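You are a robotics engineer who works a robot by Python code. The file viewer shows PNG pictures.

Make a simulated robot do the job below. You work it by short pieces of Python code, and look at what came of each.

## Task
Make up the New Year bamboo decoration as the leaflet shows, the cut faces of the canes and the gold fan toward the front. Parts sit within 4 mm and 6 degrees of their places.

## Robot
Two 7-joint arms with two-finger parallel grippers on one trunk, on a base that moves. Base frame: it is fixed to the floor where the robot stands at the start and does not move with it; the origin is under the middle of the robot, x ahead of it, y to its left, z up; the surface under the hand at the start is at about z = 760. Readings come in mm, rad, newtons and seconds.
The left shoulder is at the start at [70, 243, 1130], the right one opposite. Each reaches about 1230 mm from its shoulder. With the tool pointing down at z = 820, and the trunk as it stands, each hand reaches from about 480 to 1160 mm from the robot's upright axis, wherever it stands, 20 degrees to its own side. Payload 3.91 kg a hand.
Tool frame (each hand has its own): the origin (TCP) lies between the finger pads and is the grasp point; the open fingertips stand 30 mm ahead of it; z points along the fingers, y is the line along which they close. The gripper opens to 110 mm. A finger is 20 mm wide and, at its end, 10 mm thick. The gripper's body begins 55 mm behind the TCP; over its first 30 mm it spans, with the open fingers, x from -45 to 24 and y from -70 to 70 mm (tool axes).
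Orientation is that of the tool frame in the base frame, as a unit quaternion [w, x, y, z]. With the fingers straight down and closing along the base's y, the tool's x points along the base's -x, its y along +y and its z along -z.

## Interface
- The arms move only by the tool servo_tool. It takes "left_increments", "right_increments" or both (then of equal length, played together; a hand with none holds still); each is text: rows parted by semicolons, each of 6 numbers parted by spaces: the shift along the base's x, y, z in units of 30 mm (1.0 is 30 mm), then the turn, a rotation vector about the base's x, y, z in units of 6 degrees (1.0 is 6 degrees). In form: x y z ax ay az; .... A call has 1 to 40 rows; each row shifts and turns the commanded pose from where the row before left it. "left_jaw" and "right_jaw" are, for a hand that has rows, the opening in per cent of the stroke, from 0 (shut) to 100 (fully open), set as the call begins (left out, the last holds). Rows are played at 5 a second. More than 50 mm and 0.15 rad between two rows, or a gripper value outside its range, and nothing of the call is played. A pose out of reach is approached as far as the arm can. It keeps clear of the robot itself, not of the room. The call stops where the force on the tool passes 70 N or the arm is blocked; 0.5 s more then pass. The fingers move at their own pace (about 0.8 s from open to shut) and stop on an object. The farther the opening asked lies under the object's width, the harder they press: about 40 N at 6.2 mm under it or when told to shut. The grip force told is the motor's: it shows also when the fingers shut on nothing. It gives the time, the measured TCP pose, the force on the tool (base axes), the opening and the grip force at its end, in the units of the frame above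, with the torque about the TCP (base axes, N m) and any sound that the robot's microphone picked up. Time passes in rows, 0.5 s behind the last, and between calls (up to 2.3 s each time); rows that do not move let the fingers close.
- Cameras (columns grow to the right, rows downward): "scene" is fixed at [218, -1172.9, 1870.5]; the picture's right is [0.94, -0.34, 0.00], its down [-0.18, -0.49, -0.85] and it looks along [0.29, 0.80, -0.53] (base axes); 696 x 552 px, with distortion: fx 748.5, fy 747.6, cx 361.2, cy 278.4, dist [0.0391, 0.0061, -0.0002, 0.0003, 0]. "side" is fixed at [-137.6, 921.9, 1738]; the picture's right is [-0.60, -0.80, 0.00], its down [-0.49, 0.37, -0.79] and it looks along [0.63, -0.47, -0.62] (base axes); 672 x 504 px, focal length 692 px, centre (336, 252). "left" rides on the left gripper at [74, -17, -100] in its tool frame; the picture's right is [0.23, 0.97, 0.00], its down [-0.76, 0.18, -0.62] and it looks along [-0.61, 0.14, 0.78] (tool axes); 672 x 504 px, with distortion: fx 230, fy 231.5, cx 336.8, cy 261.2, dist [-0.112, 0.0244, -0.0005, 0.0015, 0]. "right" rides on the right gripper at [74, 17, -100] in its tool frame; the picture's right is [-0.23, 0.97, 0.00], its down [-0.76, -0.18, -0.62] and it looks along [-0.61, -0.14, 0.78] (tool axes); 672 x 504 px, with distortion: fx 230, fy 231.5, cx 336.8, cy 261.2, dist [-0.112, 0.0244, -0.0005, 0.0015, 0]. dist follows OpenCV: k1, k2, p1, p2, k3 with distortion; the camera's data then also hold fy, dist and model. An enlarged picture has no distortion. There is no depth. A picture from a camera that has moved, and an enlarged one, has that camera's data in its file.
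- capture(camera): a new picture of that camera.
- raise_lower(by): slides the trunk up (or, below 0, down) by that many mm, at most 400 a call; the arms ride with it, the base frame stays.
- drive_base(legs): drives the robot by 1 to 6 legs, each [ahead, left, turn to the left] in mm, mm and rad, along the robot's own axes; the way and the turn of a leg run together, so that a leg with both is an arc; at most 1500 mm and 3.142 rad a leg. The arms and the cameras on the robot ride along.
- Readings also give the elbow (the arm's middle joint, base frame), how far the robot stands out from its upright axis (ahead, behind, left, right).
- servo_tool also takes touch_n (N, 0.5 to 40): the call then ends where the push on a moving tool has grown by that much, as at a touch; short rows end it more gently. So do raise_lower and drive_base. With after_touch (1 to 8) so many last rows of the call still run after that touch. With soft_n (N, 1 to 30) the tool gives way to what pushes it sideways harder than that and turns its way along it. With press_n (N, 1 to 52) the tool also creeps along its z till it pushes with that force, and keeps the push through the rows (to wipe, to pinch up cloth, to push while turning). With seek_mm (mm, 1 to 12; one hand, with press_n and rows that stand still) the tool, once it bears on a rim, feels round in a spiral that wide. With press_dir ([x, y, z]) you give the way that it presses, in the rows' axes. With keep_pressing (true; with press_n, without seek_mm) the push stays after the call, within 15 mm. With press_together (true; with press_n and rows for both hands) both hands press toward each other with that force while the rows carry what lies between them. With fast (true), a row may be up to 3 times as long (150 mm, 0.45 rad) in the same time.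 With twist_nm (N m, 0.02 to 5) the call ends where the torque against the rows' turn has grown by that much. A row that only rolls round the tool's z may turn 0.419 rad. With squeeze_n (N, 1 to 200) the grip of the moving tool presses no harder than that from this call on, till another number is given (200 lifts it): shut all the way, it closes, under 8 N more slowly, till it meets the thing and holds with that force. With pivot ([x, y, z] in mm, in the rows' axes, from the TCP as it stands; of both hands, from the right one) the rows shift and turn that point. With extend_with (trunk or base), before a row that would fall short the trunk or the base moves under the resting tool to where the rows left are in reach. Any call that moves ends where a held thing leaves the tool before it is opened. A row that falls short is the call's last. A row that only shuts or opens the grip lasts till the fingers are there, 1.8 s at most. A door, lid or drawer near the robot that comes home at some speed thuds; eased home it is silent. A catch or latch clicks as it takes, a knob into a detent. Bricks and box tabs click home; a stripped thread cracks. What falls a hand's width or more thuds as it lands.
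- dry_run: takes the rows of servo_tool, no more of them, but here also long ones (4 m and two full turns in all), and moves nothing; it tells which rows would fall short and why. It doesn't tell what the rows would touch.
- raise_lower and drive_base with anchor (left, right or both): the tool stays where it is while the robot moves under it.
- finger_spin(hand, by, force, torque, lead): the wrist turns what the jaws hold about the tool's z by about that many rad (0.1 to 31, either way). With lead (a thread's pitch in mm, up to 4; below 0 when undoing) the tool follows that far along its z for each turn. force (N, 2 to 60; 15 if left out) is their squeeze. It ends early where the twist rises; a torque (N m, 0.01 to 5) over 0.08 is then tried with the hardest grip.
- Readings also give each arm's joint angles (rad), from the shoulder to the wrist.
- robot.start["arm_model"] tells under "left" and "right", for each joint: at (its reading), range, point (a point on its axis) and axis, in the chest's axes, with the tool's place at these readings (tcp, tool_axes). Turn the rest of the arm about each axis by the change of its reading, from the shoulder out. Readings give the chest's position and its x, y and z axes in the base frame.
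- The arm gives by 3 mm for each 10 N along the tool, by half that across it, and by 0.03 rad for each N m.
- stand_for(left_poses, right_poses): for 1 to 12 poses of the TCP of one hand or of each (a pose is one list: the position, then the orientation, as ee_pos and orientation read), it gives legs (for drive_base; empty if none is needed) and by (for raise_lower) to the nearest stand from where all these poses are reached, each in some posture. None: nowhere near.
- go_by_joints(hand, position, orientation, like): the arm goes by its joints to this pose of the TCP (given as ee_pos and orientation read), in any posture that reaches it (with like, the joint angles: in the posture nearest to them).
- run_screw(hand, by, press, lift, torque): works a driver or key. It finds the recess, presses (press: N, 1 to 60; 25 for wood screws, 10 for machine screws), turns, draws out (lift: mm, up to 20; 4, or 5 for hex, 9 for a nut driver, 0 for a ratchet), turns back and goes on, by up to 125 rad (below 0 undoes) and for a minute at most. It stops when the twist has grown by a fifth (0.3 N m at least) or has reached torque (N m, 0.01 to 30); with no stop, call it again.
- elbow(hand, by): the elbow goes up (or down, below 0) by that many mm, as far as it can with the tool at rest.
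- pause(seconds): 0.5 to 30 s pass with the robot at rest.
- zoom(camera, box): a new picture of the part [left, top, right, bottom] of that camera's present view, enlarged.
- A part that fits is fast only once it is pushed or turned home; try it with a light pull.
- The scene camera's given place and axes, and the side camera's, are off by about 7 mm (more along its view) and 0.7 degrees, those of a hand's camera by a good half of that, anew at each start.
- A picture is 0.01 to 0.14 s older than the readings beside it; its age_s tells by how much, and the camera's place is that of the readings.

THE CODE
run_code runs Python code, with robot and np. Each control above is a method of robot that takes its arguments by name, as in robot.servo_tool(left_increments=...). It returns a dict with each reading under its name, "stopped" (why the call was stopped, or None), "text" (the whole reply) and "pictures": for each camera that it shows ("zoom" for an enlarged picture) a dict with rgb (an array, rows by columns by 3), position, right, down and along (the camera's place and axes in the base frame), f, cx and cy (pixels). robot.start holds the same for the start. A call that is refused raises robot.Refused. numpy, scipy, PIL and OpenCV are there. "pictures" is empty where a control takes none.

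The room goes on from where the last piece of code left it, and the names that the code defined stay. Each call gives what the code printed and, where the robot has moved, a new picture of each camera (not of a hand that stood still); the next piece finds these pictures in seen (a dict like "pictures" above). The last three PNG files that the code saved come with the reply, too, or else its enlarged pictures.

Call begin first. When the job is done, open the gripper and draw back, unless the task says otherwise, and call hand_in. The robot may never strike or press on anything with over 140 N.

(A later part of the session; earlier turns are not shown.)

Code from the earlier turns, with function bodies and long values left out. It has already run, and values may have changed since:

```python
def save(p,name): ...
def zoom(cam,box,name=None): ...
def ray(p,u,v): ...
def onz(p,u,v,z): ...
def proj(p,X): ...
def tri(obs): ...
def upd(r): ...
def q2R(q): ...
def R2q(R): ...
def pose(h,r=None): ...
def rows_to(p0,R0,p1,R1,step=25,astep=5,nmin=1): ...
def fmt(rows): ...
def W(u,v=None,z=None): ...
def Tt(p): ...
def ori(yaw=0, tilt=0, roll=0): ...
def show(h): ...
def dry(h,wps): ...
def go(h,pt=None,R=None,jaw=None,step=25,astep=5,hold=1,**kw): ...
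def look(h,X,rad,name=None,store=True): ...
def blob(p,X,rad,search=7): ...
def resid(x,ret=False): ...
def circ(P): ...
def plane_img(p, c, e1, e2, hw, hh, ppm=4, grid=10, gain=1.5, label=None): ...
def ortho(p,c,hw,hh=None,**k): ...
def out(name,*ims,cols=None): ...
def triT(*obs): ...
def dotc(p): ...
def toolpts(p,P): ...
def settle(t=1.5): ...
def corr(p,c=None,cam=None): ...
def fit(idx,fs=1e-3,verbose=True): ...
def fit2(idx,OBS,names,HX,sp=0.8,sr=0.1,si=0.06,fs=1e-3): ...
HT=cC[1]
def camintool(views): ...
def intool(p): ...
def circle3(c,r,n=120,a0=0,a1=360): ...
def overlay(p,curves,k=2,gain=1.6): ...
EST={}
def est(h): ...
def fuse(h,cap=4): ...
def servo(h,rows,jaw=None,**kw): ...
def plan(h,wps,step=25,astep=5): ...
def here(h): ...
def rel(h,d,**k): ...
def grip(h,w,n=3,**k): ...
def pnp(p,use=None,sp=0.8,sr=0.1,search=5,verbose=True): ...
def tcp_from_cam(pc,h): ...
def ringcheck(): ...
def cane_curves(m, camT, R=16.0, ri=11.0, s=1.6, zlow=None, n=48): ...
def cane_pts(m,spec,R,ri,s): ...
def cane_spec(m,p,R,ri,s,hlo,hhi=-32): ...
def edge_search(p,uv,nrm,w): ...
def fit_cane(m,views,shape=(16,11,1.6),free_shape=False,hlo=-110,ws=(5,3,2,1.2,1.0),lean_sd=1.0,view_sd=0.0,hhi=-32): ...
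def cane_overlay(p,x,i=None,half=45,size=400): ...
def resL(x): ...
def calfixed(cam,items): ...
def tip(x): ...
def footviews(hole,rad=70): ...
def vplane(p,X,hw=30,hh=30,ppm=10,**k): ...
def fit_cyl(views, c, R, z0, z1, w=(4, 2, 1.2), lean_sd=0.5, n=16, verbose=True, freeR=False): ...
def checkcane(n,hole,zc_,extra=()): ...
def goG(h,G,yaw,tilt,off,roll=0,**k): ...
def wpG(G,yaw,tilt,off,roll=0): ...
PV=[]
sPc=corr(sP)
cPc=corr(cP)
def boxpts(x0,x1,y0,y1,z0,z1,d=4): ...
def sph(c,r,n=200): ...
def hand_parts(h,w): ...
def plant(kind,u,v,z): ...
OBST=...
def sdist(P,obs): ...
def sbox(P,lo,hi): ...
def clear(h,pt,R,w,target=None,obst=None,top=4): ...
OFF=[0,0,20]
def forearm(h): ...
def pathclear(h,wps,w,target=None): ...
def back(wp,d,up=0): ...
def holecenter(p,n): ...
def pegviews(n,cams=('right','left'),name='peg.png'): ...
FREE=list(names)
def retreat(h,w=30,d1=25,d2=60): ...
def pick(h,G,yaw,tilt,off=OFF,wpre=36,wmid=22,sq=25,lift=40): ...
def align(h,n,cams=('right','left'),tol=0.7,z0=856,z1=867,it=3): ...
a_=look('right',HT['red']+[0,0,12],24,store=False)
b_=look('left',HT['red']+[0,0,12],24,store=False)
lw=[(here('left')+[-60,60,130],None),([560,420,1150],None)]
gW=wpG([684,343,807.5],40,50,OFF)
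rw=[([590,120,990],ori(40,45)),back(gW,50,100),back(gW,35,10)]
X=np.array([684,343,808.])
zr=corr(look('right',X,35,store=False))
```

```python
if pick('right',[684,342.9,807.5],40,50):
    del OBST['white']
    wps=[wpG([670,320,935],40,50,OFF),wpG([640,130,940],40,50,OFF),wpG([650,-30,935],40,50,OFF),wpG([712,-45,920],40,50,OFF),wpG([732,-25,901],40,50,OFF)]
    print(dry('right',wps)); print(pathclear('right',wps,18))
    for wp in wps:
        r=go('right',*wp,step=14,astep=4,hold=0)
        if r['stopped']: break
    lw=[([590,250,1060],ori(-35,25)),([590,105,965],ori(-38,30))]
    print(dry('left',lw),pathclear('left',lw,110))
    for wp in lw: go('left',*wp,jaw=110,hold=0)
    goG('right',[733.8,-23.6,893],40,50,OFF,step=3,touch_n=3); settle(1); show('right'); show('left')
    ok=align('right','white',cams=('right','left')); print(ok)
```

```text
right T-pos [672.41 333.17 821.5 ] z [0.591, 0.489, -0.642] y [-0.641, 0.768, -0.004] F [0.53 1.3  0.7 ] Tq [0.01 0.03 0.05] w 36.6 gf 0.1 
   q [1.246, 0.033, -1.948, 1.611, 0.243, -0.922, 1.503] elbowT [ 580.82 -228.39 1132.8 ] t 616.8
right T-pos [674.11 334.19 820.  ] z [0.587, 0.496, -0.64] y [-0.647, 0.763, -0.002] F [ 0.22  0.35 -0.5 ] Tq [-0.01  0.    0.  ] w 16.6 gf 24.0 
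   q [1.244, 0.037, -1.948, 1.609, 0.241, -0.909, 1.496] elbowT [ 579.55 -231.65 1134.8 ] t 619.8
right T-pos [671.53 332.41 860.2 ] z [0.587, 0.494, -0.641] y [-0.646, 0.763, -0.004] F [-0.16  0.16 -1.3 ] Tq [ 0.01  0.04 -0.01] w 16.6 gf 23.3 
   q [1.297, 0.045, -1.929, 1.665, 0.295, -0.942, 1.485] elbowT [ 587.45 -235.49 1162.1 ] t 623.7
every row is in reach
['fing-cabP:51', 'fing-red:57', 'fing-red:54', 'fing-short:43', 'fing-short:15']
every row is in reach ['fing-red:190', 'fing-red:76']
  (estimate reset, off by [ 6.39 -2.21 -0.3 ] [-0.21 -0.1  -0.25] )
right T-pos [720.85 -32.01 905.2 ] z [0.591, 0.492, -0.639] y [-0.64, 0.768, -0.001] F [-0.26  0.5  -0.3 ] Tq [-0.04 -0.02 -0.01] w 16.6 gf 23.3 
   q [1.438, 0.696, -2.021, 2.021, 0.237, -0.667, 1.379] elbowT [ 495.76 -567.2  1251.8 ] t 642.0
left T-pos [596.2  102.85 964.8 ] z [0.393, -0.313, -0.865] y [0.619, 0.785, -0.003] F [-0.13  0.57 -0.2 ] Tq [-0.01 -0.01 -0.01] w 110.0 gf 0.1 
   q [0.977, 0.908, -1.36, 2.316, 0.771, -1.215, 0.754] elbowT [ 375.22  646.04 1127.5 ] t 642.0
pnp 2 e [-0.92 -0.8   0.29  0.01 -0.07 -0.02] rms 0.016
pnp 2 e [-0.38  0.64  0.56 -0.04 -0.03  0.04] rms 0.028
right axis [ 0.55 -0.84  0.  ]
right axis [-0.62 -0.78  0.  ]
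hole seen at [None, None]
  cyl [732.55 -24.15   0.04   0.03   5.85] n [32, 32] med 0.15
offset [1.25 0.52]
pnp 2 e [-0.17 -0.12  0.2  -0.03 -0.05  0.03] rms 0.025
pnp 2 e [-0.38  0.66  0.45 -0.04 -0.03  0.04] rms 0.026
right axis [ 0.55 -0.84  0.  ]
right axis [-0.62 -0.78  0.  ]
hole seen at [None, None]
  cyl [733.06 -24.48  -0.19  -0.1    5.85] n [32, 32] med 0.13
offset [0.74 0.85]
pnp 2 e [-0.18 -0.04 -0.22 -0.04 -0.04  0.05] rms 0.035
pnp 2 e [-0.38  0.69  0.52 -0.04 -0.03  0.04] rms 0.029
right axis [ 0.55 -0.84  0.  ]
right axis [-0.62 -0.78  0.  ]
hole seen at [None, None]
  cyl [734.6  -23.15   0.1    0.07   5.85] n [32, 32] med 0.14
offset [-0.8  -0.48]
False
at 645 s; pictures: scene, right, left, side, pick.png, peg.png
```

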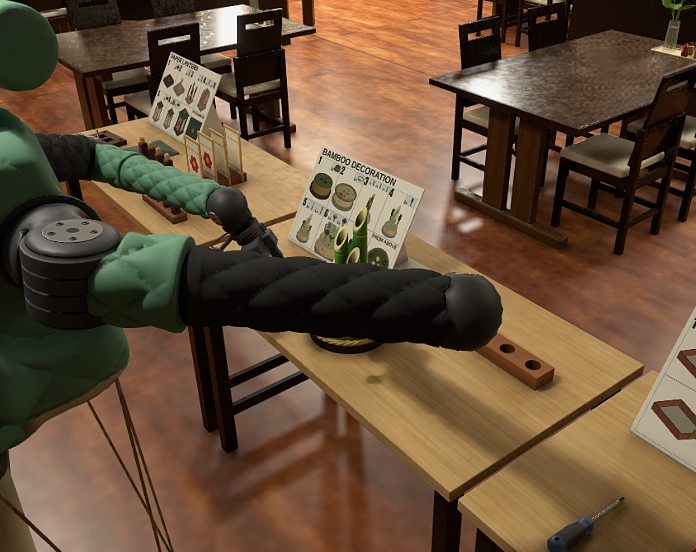

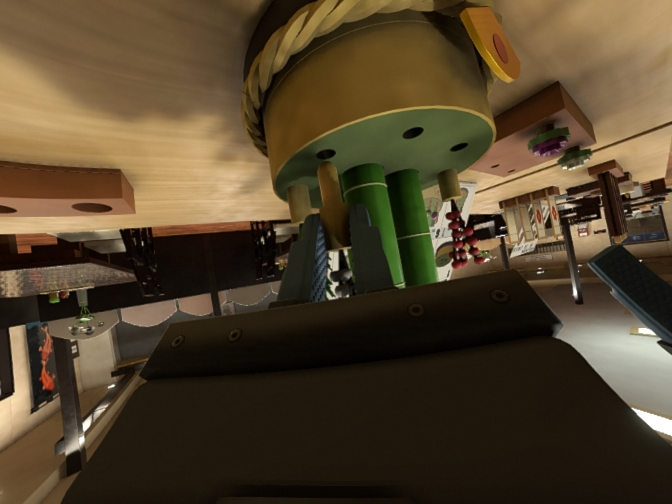

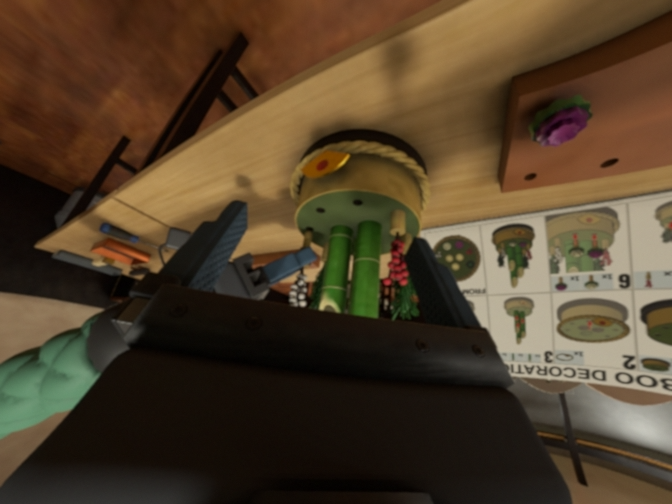

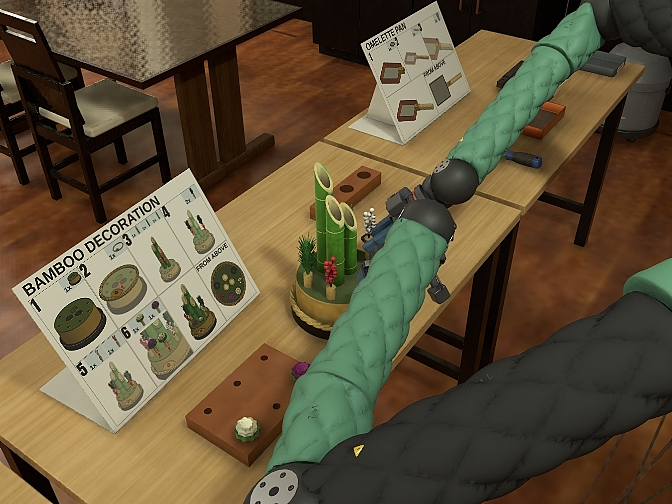

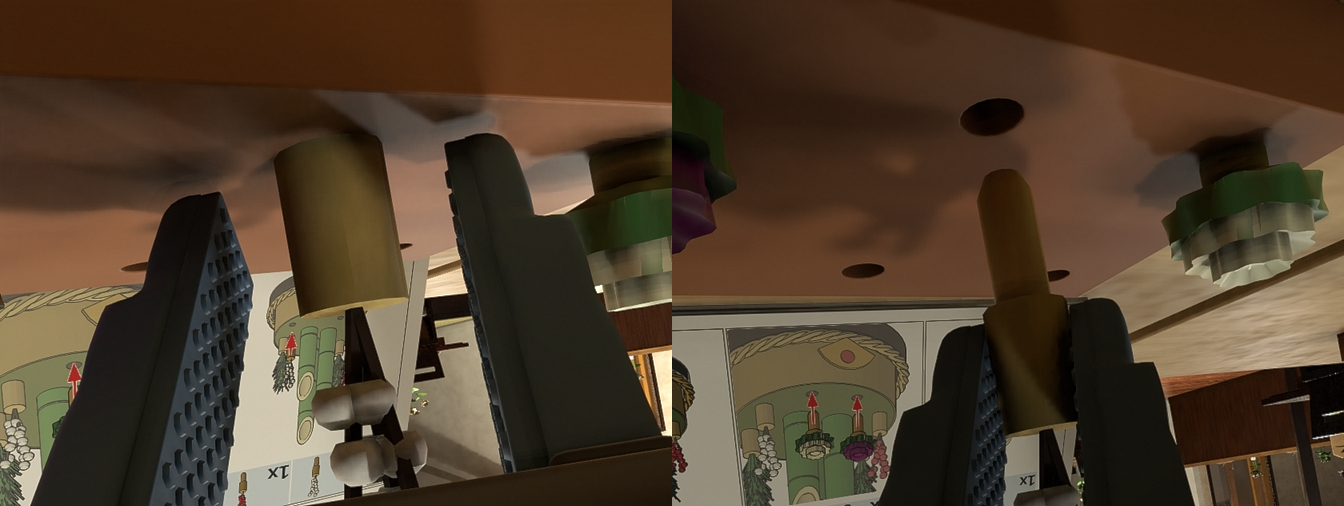

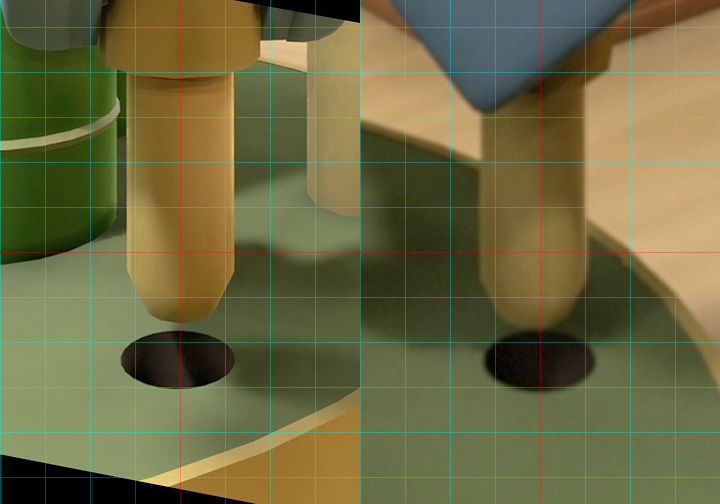

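```python
r=rel('right',[0,0,-38],step=1.2,touch_n=5); settle(0.6); show('right')
a_=look('right',HT['white']+[0,0,12],24,store=False); b_=look('left',HT['white']+[0,0,12],24,store=False)
out('seat.png',a_['rgb'],b_['rgb'])
```

```text
STOPPED: stopped in row 31 (right hand): the force on the tool changed by as much as was asked; the commanded pose now lies on the row's line, as far along as the tool got
right T-pos [721.78 -33.04 871.4 ] z [0.593, 0.492, -0.638] y [-0.64, 0.768, -0.002] F [1.82 2.04 1.  ] Tq [ 0.03 -0.08  0.02] w 16.4 gf 23.0 
   q [1.374, 0.686, -2.012, 1.976, 0.171, -0.649, 1.396] elbowT [ 497.68 -560.68 1225.7 ] t 652.7
at 653 s; pictures: scene, right, side, seat.png
```

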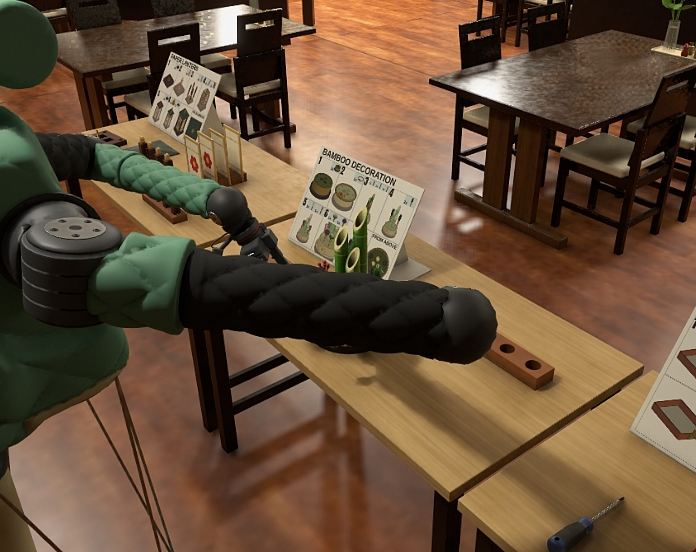

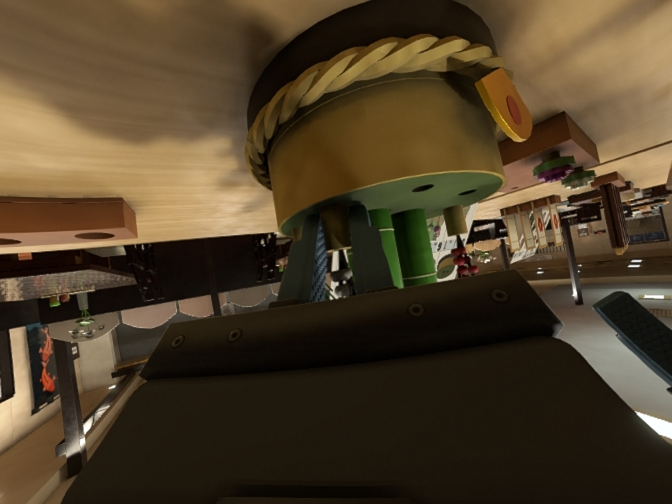

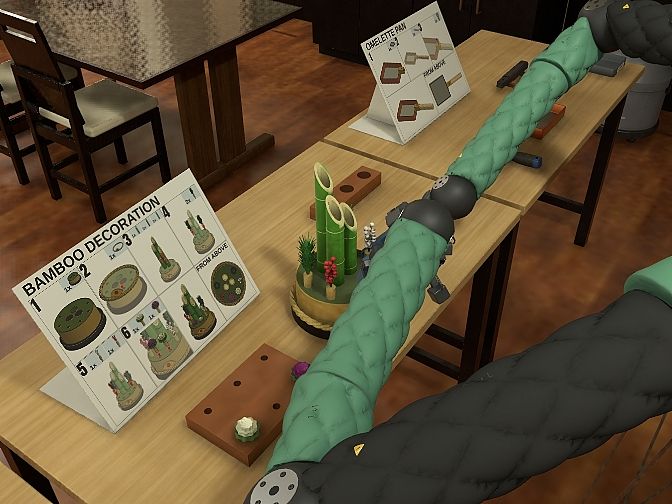

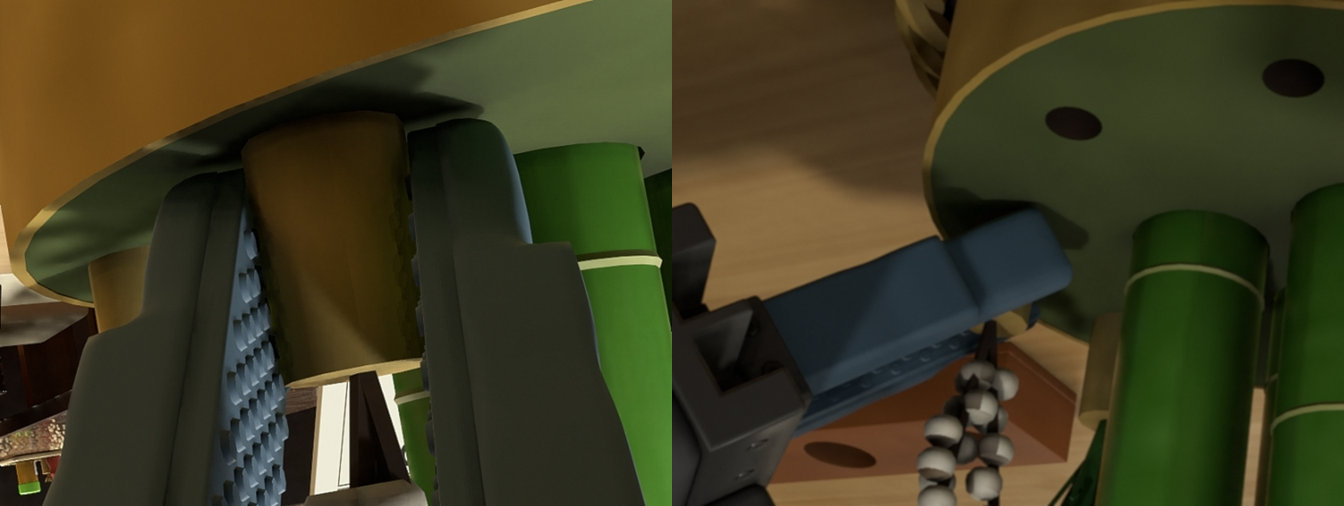

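```python
retreat('right'); OBST['white']=plant('berry',733.8,-23.6,844); FREE.remove('white')
go('right',[600,-130,980],ori(35,40)); show('right')
lw=[([570,250,1010],ori(-10,35)),([600,343,900],ori(0,50)),([625,343,850],ori(0,55))]
print(dry('left',lw),pathclear('left',lw,110))
for wp in lw: go('left',*wp,hold=0,step=18)
settle(1); show('left')
cv_=[corr(look('left',[684,v,808],32,store=False)) for v in (268,418)]
out('cab.png',*[vplane(p,np.array([684,v,810.]),30,25,ppm=12,grid=5) for p,v in zip(cv_,(268,418))],*[ortho(corr(PV[1]),[684,v,810],30,25,ppm=12,grid=5) for v in (268,418)],cols=2)
```

```text
right T-pos [ 601.69 -129.48  981.8 ] z [0.528, 0.368, -0.765] y [-0.574, 0.819, -0.003] F [-0.61  1.04 -0.4 ] Tq [0.02 0.05 0.02] w 30.4 gf 0.0 
   q [1.66, 0.918, -2.133, 2.37, 0.508, -0.853, 1.283] elbowT [ 419.92 -654.4  1327.3 ] t 659.2
every row is in reach ['fing-red:86', 'fing-cabP:76', 'fing-cabP:24']
left T-pos [626.01 342.82 849.9 ] z [0.817, -0.001, -0.577] y [0.002, 1.0, 0.001] F [ 0.1  -0.03 -1.  ] Tq [ 0.01 -0.01  0.  ] w 110.0 gf 0.1 
   q [0.597, 1.21, -1.297, 2.199, -0.133, -0.974, 1.548] elbowT [ 207.25  731.9  1138.4 ] t 666.5
right axis [-0.31 -0.95  0.  ]
right axis [ 0.43 -0.9   0.  ]
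at 667 s; pictures: scene, right, left, side, cab.png
```

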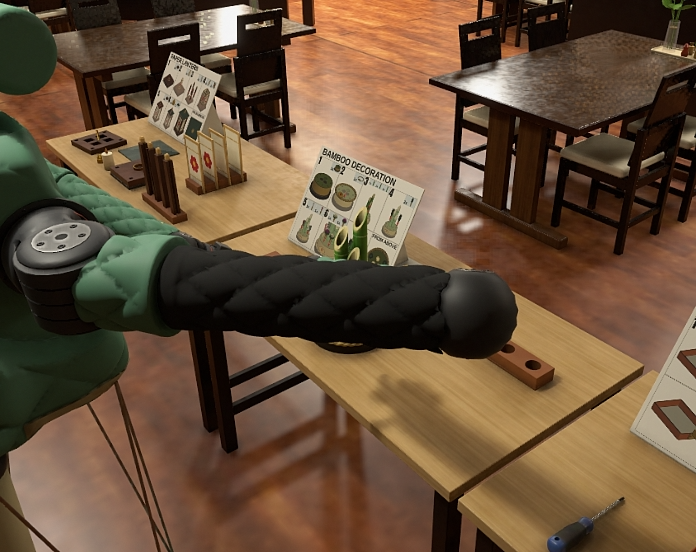

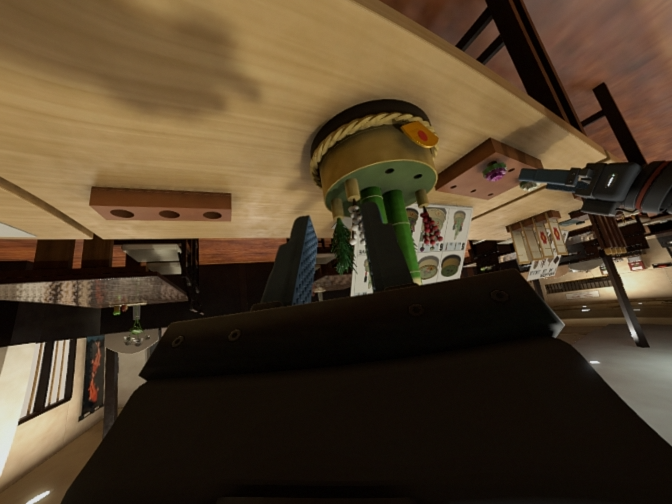

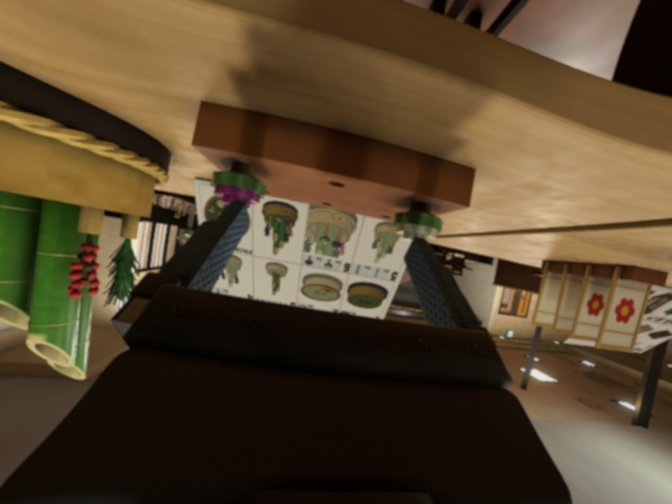

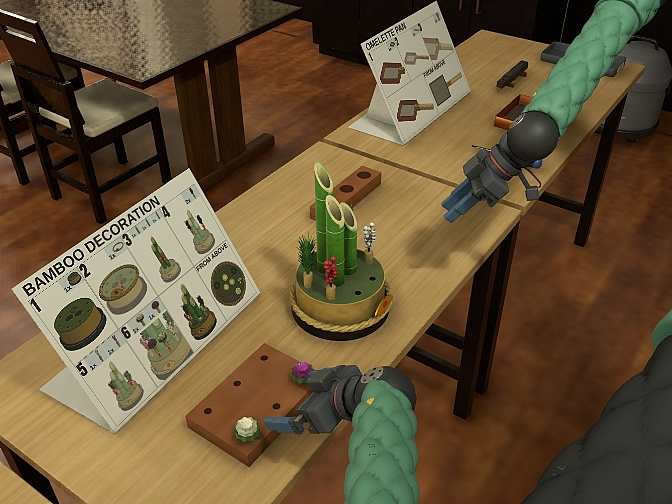

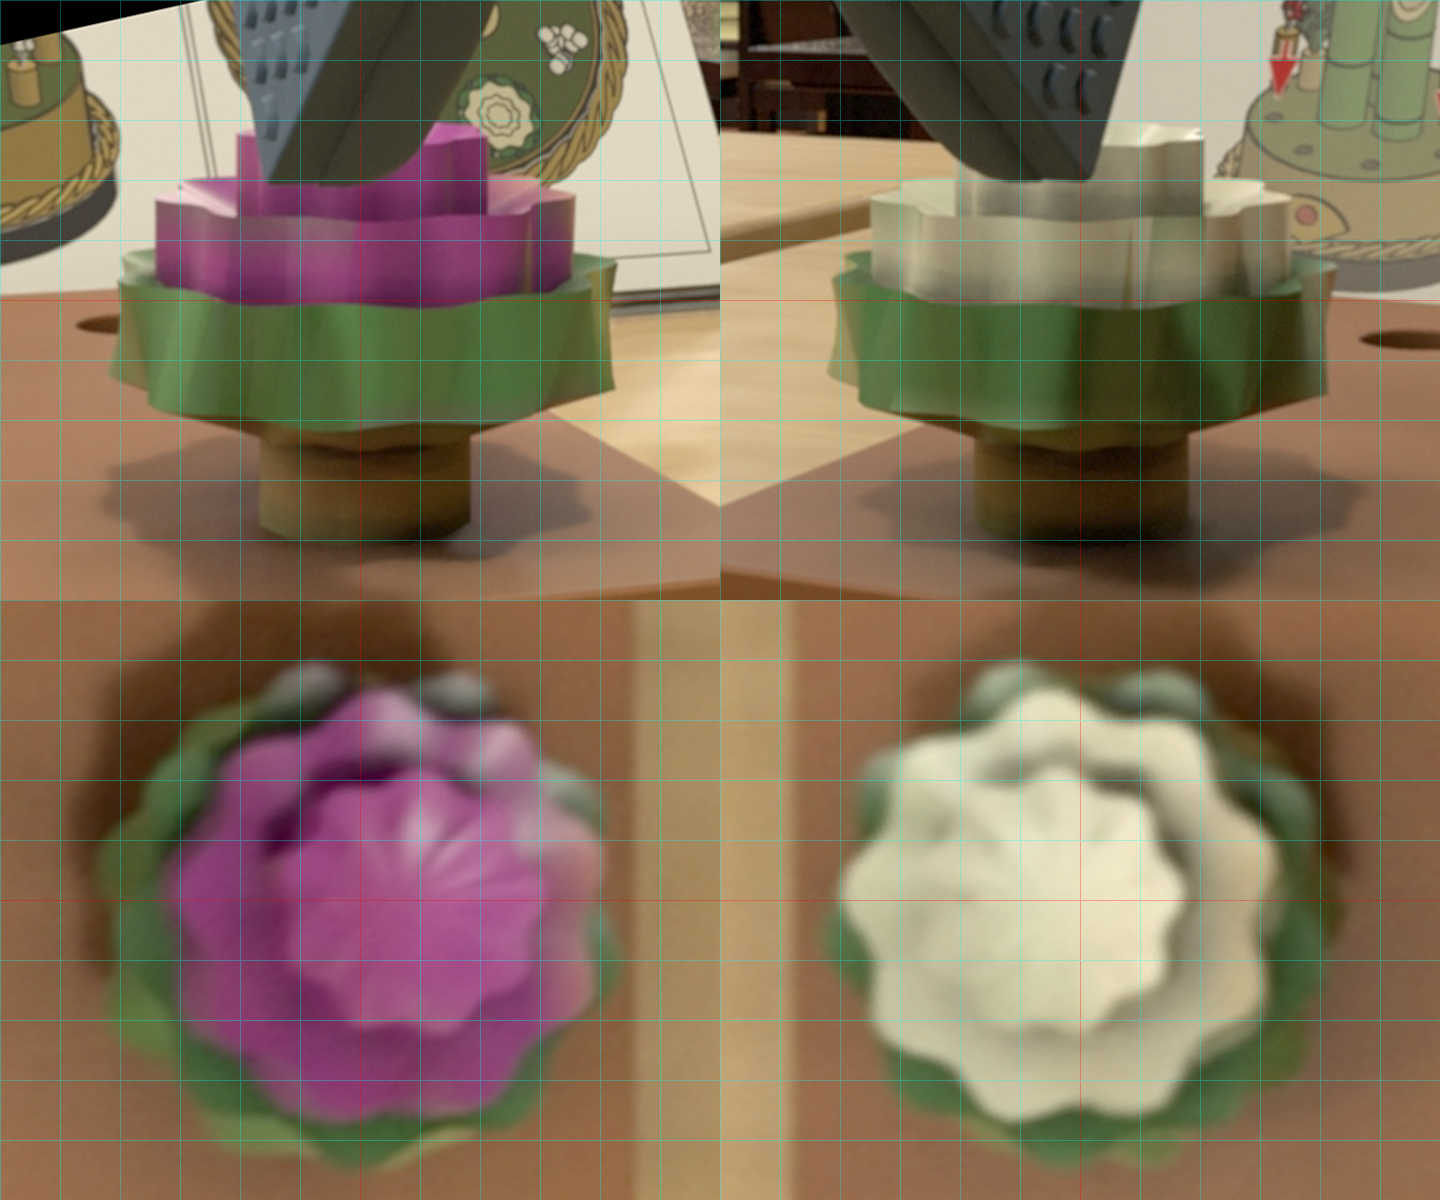

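```python
def cabm(u,v,z): return [(u,v,9,z,z+9),(u,v,21,z+9,z+29),(u,v,12,z+29,z+34)]
OBST['cabP']=cabm(684,267.6,790); OBST['cabW']=cabm(684,418,790)
def best(h,G,O,tg,yaws,tilts,g=22,w=48):
    res=[]
    for yaw in yaws:
        for t in tilts:
            s=clear(h,*wpG(G,yaw,t,[0,0,g]),w,tg,O,top=6).split(); s=[k for k in s if not k.startswith('fing-tub')]
            res.append((float(s[0].split(':')[1]),yaw,t,s[:3]))
    res.sort(key=lambda r:-r[0]); 
    for r in res[:5]: print('  ',r)
base={k:v for k,v in OBST.items() if k not in('cabP','cabW')}
print('first: purple'); best('left',[698,68.6,861],base,None,range(-40,50,10),(30,40,50))
print('first: white'); best('right',[697.8,16.5,861],base,None,range(-40,50,10),(30,40,50))
print('second: white'); best('right',[697.8,16.5,861],dict(base,cabP=cabm(698,68.6,844)),None,range(-55,60,5),(30,40,50,60))
print('second: purple'); best('left',[698,68.6,861],dict(base,cabW=cabm(697.8,16.5,844)),None,range(-55,60,5),(30,40,50,60))
```

```text
first: purple
   (21.0, 10, 40, ['fing-red:21', 'fing-short:23', 'fing-med:25'])
   (21.0, 10, 50, ['fing-red:21', 'fing-short:24', 'fing-med:25'])
   (21.0, 20, 50, ['fing-short:21', 'fing-med:21', 'fing-red:26'])
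   (20.0, 10, 30, ['body-white:20', 'fing-red:21', 'fing-short:24'])
   (20.0, 20, 40, ['body-white:20', 'fing-short:21', 'fing-med:21'])
first: white
   (21.0, -20, 50, ['fing-med:21', 'fing-short:21', 'fing-white:26'])
   (21.0, -10, 40, ['fing-white:21', 'fing-med:23', 'fing-short:25'])
   (21.0, -10, 50, ['fing-white:21', 'fing-med:24', 'fing-short:26'])
   (20.0, -20, 40, ['body-red:20', 'fing-med:21', 'fing-short:21'])
   (20.0, -10, 30, ['body-red:20', 'fing-white:21', 'fing-med:24'])
second: white
   (5.0, 50, 60, ['fing-white:5', 'fing-cabP:7', 'fing-short:11'])
   (4.0, 45, 50, ['fing-cabP:4', 'fing-white:6', 'body-white:13'])
   (4.0, 45, 60, ['fing-cabP:4', 'fing-white:8', 'fing-short:14'])
   (4.0, 50, 50, ['fing-white:4', 'fing-cabP:6', 'body-white:9'])
   (4.0, 55, 50, ['fing-white:4', 'body-white:5', 'fing-short:8'])
second: purple
   (5.0, -50, 60, ['fing-red:5', 'fing-cabW:7', 'fing-med:11'])
   (4.0, -50, 50, ['fing-red:4', 'fing-cabW:6', 'body-red:9'])
   (4.0, -45, 60, ['fing-cabW:4', 'fing-red:8', 'fing-med:14'])
   (3.0, -55, 50, ['fing-red:3', 'body-red:6', 'fing-med:8'])
   (3.0, -55, 60, ['fing-red:3', 'fing-med:8', 'fing-cabW:10'])
at 667 s; pictures: none, as the robot has not moved
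```

```python
OC=[0,0,22]
gP=wpG([684,267.6,807.5],10,50,OC)
lw=[([600,320,890],ori(5,52)),back(gP,40,15)]
print(dry('left',lw+[gP]),pathclear('left',lw+[gP],60,'cabP'))
for wp in lw: go('left',*wp,jaw=60,step=12)
settle(0.6)
pick('left',[684,267.6,807.5],10,50,off=OC,wpre=56,wmid=46,sq=20)
```

```text
every row is in reach ['fing-cabW:38', 'fing-tray:46', 'fing-tray:5']
left T-pos [666.99 263.63 822.6 ] z [0.751, 0.128, -0.647] y [-0.17, 0.985, -0.003] F [-0.67  0.53  0.3 ] Tq [-0.02 -0.03  0.03] w 55.7 gf 0.1 
   q [0.641, 0.972, -1.285, 2.108, -0.012, -1.253, 1.531] elbowT [ 281.37  666.94 1059.7 ] t 675.5
left T-pos [666.99 264.26 821.5 ] z [0.757, 0.132, -0.639] y [-0.174, 0.985, -0.002] F [-0.44 -0.7   1.2 ] Tq [-0.01 -0.03 -0.01] w 38.2 gf 18.1 
   q [0.649, 0.97, -1.302, 2.107, -0.024, -1.255, 1.548] elbowT [ 285.2   667.38 1060.8 ] t 678.5
left T-pos [665.62 265.23 861.3 ] z [0.756, 0.131, -0.642] y [-0.173, 0.985, -0.003] F [0.88 0.13 0.4 ] Tq [-0.    0.03 -0.03] w 38.2 gf 18.2 
   q [0.672, 0.993, -1.269, 2.162, 0.031, -1.293, 1.511] elbowT [ 283.49  676.98 1072.3 ] t 682.3
at 682 s; pictures: scene, left, side, pick.png
```

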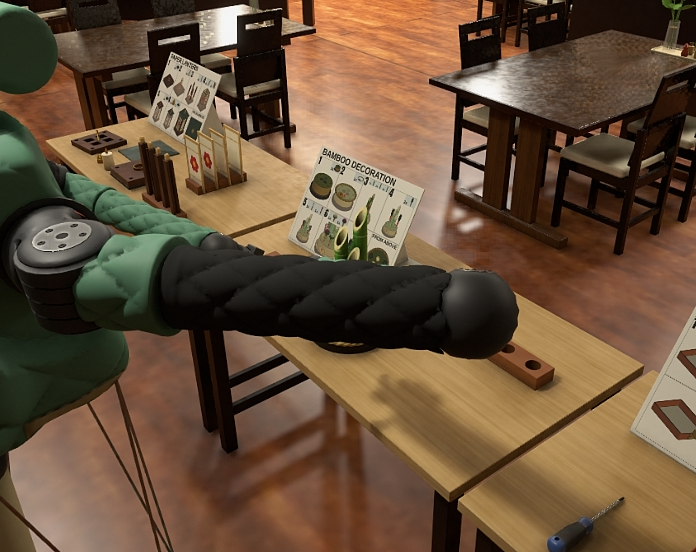

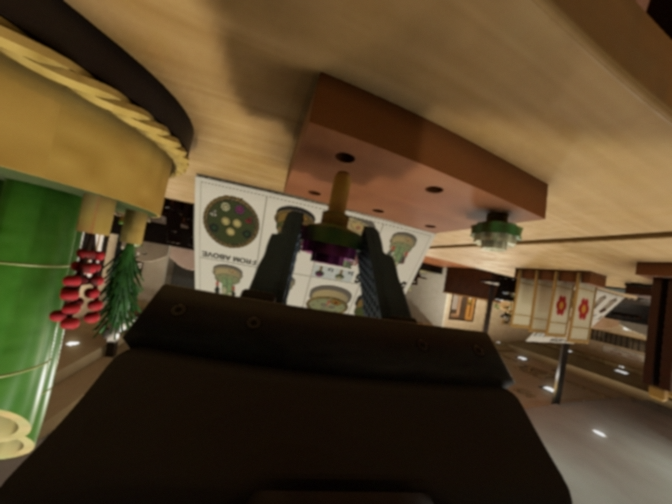

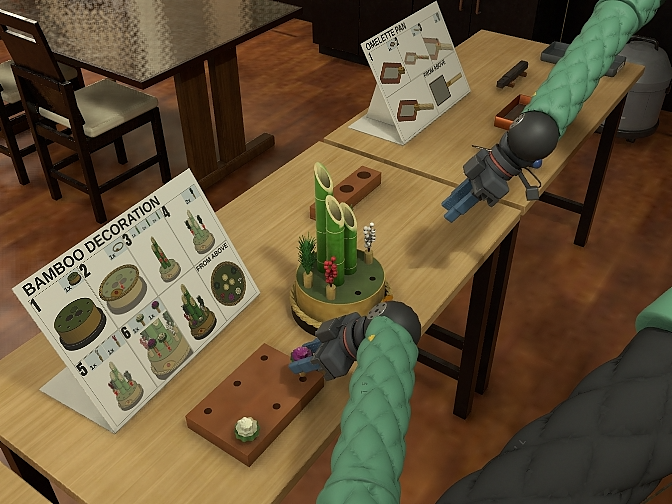

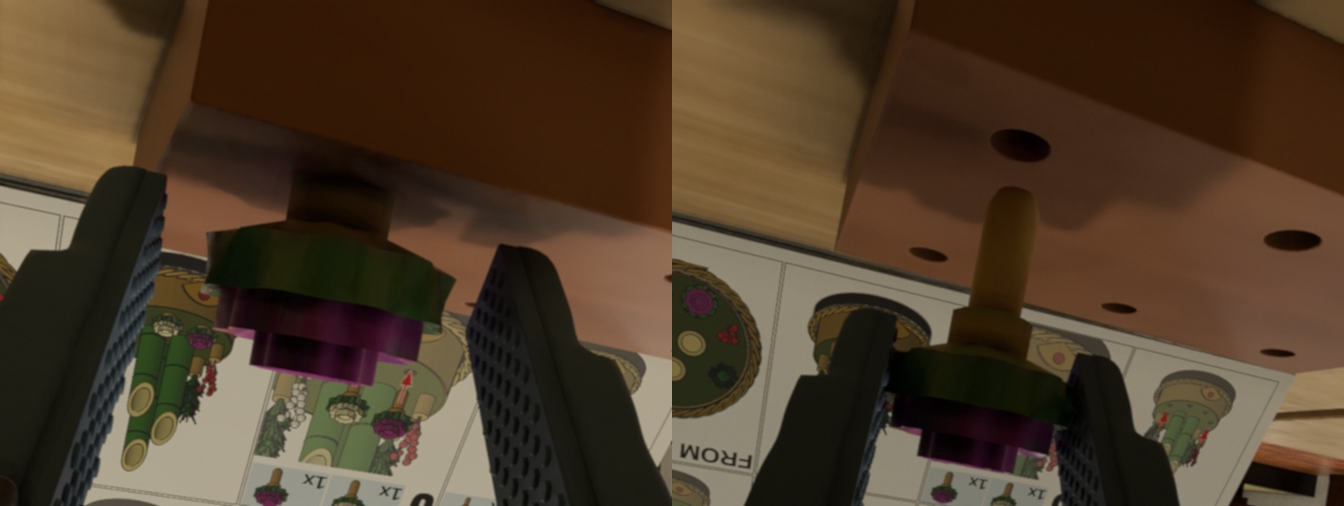

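```python
del OBST['cabP']
rw=[([640,-150,950],ori(72,35))]
print(dry('right',rw),pathclear('right',rw,110)); go('right',*rw[0],jaw=110)
wps=[wpG([660,250,920],10,50,OC),wpG([650,90,920],10,50,OC),wpG([694,68.6,903],10,50,OC)]
print(dry('left',wps)); print(pathclear('left',wps,40))
for wp in wps:
    r=go('left',*wp,step=14,astep=4,hold=0)
    if r['stopped']: break
goG('left',[698,68.6,892],10,50,OC,step=3,touch_n=3); settle(1); show('left'); show('right')
ok=align('left','cabP',cams=('right','left'),tol=1.0); print(ok)
```

```text
every row is in reach ['fing-white:108']
every row is in reach
['fing-tray:55', 'fing-red:48', 'fing-red:18']
left T-pos [680.59  66.51 906.2 ] z [0.754, 0.135, -0.643] y [-0.177, 0.984, -0.0] F [-0.15 -0.48 -0.1 ] Tq [0.05 0.02 0.02] w 38.2 gf 17.9 
   q [0.778, 0.621, -1.316, 2.114, 0.026, -1.623, 1.48] elbowT [ 402.76  529.16 1002.2 ] t 692.9
right T-pos [ 639.15 -151.37  949.8 ] z [0.177, 0.549, -0.817] y [-0.95, 0.313, 0.004] F [-0.03 -0.1   0.6 ] Tq [-0.01 -0.01 -0.01] w 109.4 gf 0.0 
   q [1.693, 0.925, -2.183, 2.133, 1.36, -0.483, -0.031] elbowT [ 417.92 -658.58 1342.2 ] t 692.9
pnp 1 e [-0.21 -0.43 -0.07  0.04 -0.02 -0.01] rms 0.001
pnp 1 e [-0.22 -0.53 -0.36  0.03 -0.01  0.  ] rms 0.002
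right axis [ 0.95 -0.32  0.  ]
right axis [ 0.27 -0.96  0.  ]
hole seen at [None, None]
  cyl [696.33  69.95   0.29  -0.8    5.85] n [32, 32] med 0.06
offset [ 1.62 -1.38]
pnp 1 e [-0.2  -0.46 -0.07  0.04 -0.02 -0.01] rms 0.001
pnp 1 e [-1.14 -0.11 -0.44  0.01 -0.05 -0.02] rms 0.005
right axis [ 0.95 -0.32  0.  ]
right axis [ 0.27 -0.96  0.  ]
hole seen at [None, None]
  cyl [697.73  68.93   0.12  -0.63   5.85] n [32, 32] med 0.1
offset [ 0.23 -0.36]
True
at 694 s; pictures: scene, right, left, side, peg.png
```

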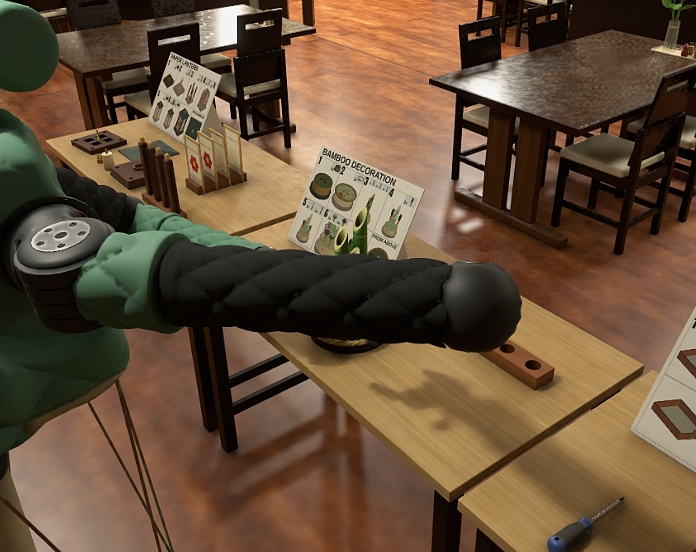

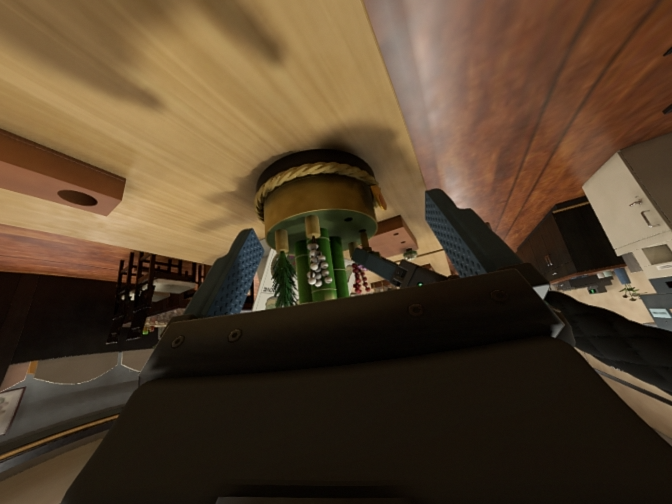

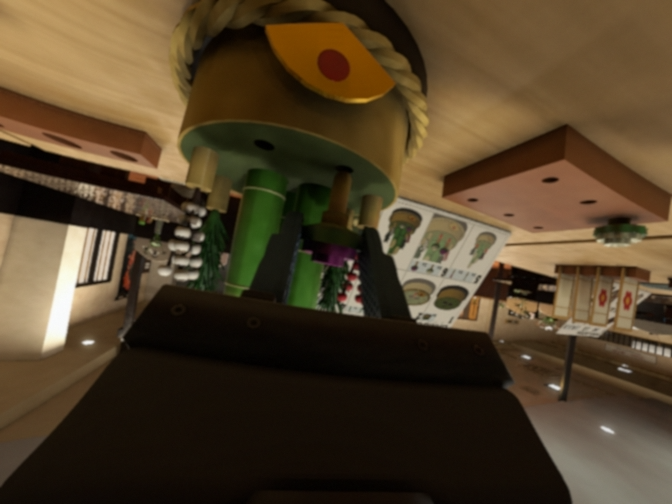

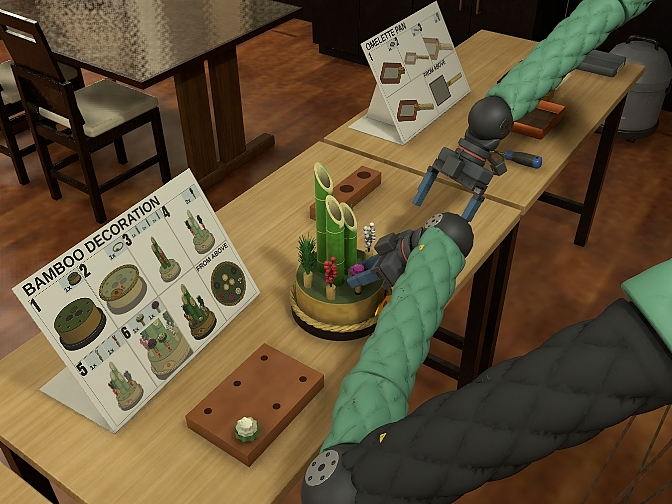

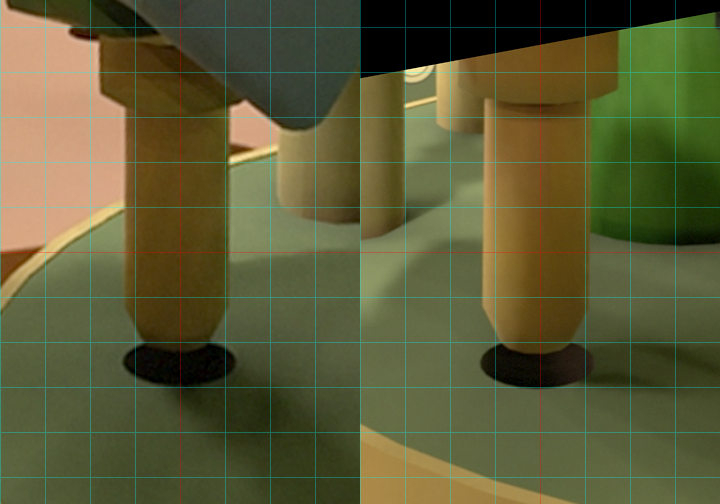

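```python
r=rel('left',[0,0,-35],step=1.2,touch_n=4); settle(0.6); show('left')
a_=look('right',HT['cabP']+[0,0,12],30,store=False); b_=look('left',HT['cabP']+[0,0,12],30,store=False)
out('seat.png',a_['rgb'],b_['rgb'])
```

```text
STOPPED: stopped in row 23 (left hand): the force on the tool changed by as much as was asked; the commanded pose now lies on the row's line, as far along as the tool got
left T-pos [682.83  63.68 881.3 ] z [0.754, 0.139, -0.642] y [-0.178, 0.984, 0.003] F [-1.76  2.68  0.8 ] Tq [0.1  0.11 0.05] w 38.2 gf 17.8 
   q [0.761, 0.613, -1.335, 2.073, 0.0, -1.592, 1.494] elbowT [399.56 520.94 992.9 ] t 700.2
at 700 s; pictures: scene, left, side, seat.png
```

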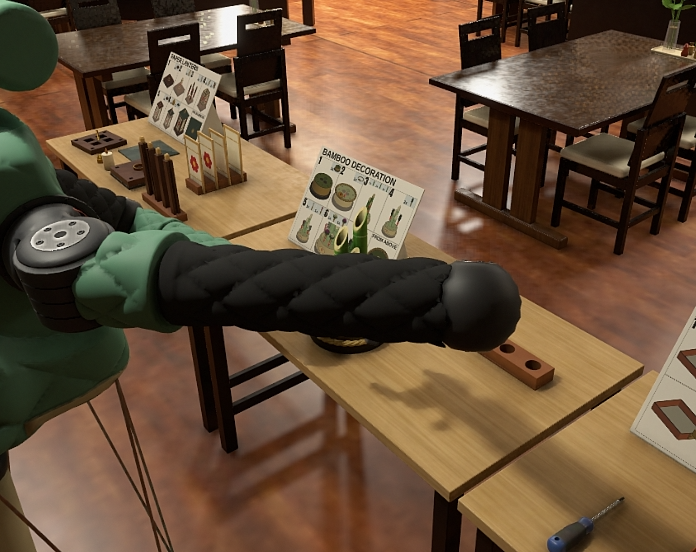

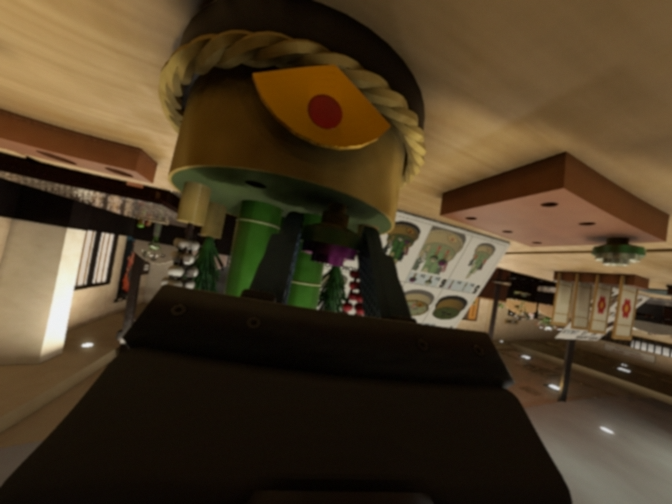

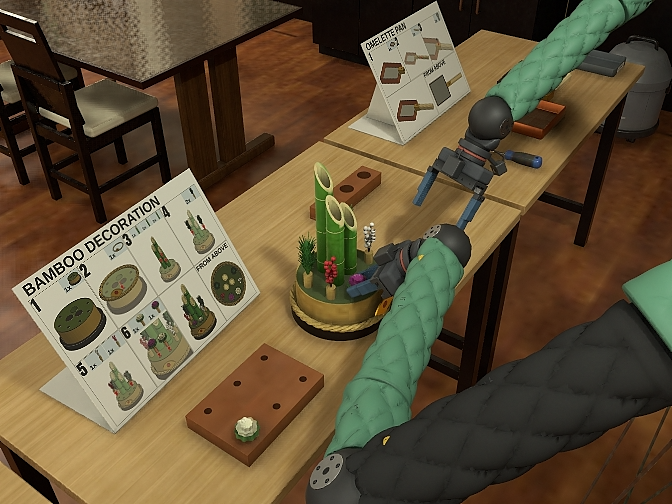

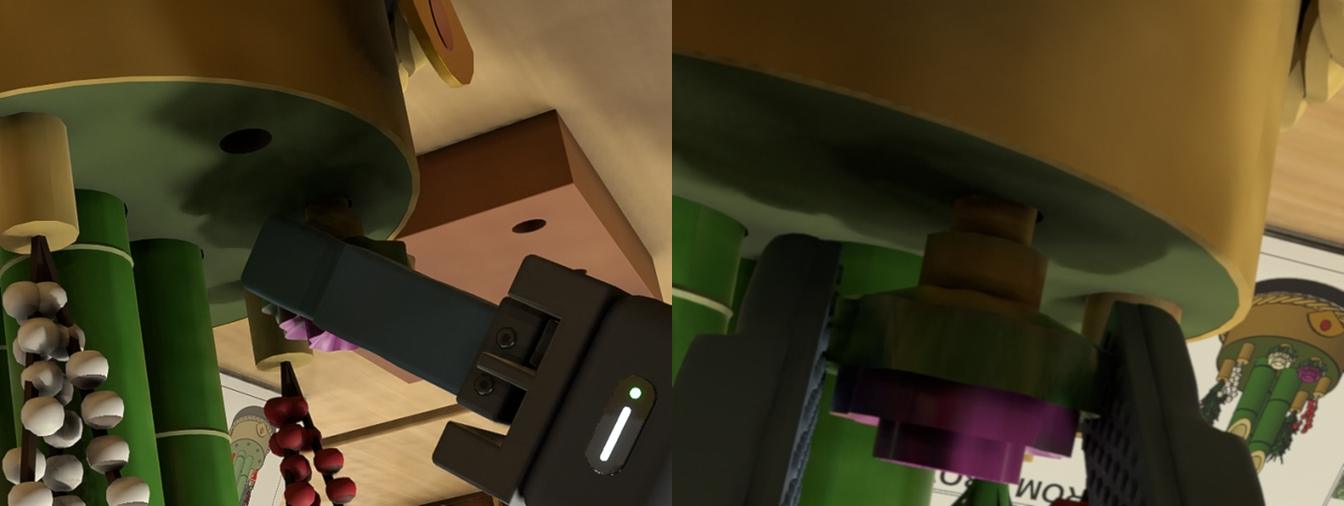

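```python
rel('left',[-0.7,1.1,0],step=1); settle(0.6); show('left')
r=rel('left',[0,0,-10],step=0.8,touch_n=5); settle(0.6); show('left')
a_=look('right',HT['cabP']+[0,0,12],30,store=False); b_=look('left',HT['cabP']+[0,0,12],30,store=False)
out('seat2.png',a_['rgb'],b_['rgb'])
```

```text
left T-pos [682.15  66.11 880.1 ] z [0.756, 0.132, -0.641] y [-0.174, 0.985, -0.002] F [ 0.19 -0.69  0.1 ] Tq [ 0.02 -0.04 -0.01] w 38.2 gf 18.1 
   q [0.759, 0.616, -1.335, 2.077, -0.003, -1.587, 1.496] elbowT [396.83 526.14 997.  ] t 701.5
STOPPED: stopped in row 12 (left hand): the force on the tool changed by as much as was asked; the commanded pose now lies on the row's line, as far along as the tool got
left T-pos [682.78  65.48 874.6 ] z [0.754, 0.133, -0.643] y [-0.176, 0.984, -0.002] F [0.15 0.48 2.1 ] Tq [ 0.03 -0.04 -0.02] w 38.2 gf 18.0 
   q [0.752, 0.614, -1.335, 2.068, -0.012, -1.58, 1.497] elbowT [398.21 522.96 991.5 ] t 705.0
at 705 s; pictures: scene, left, side, seat2.png
```

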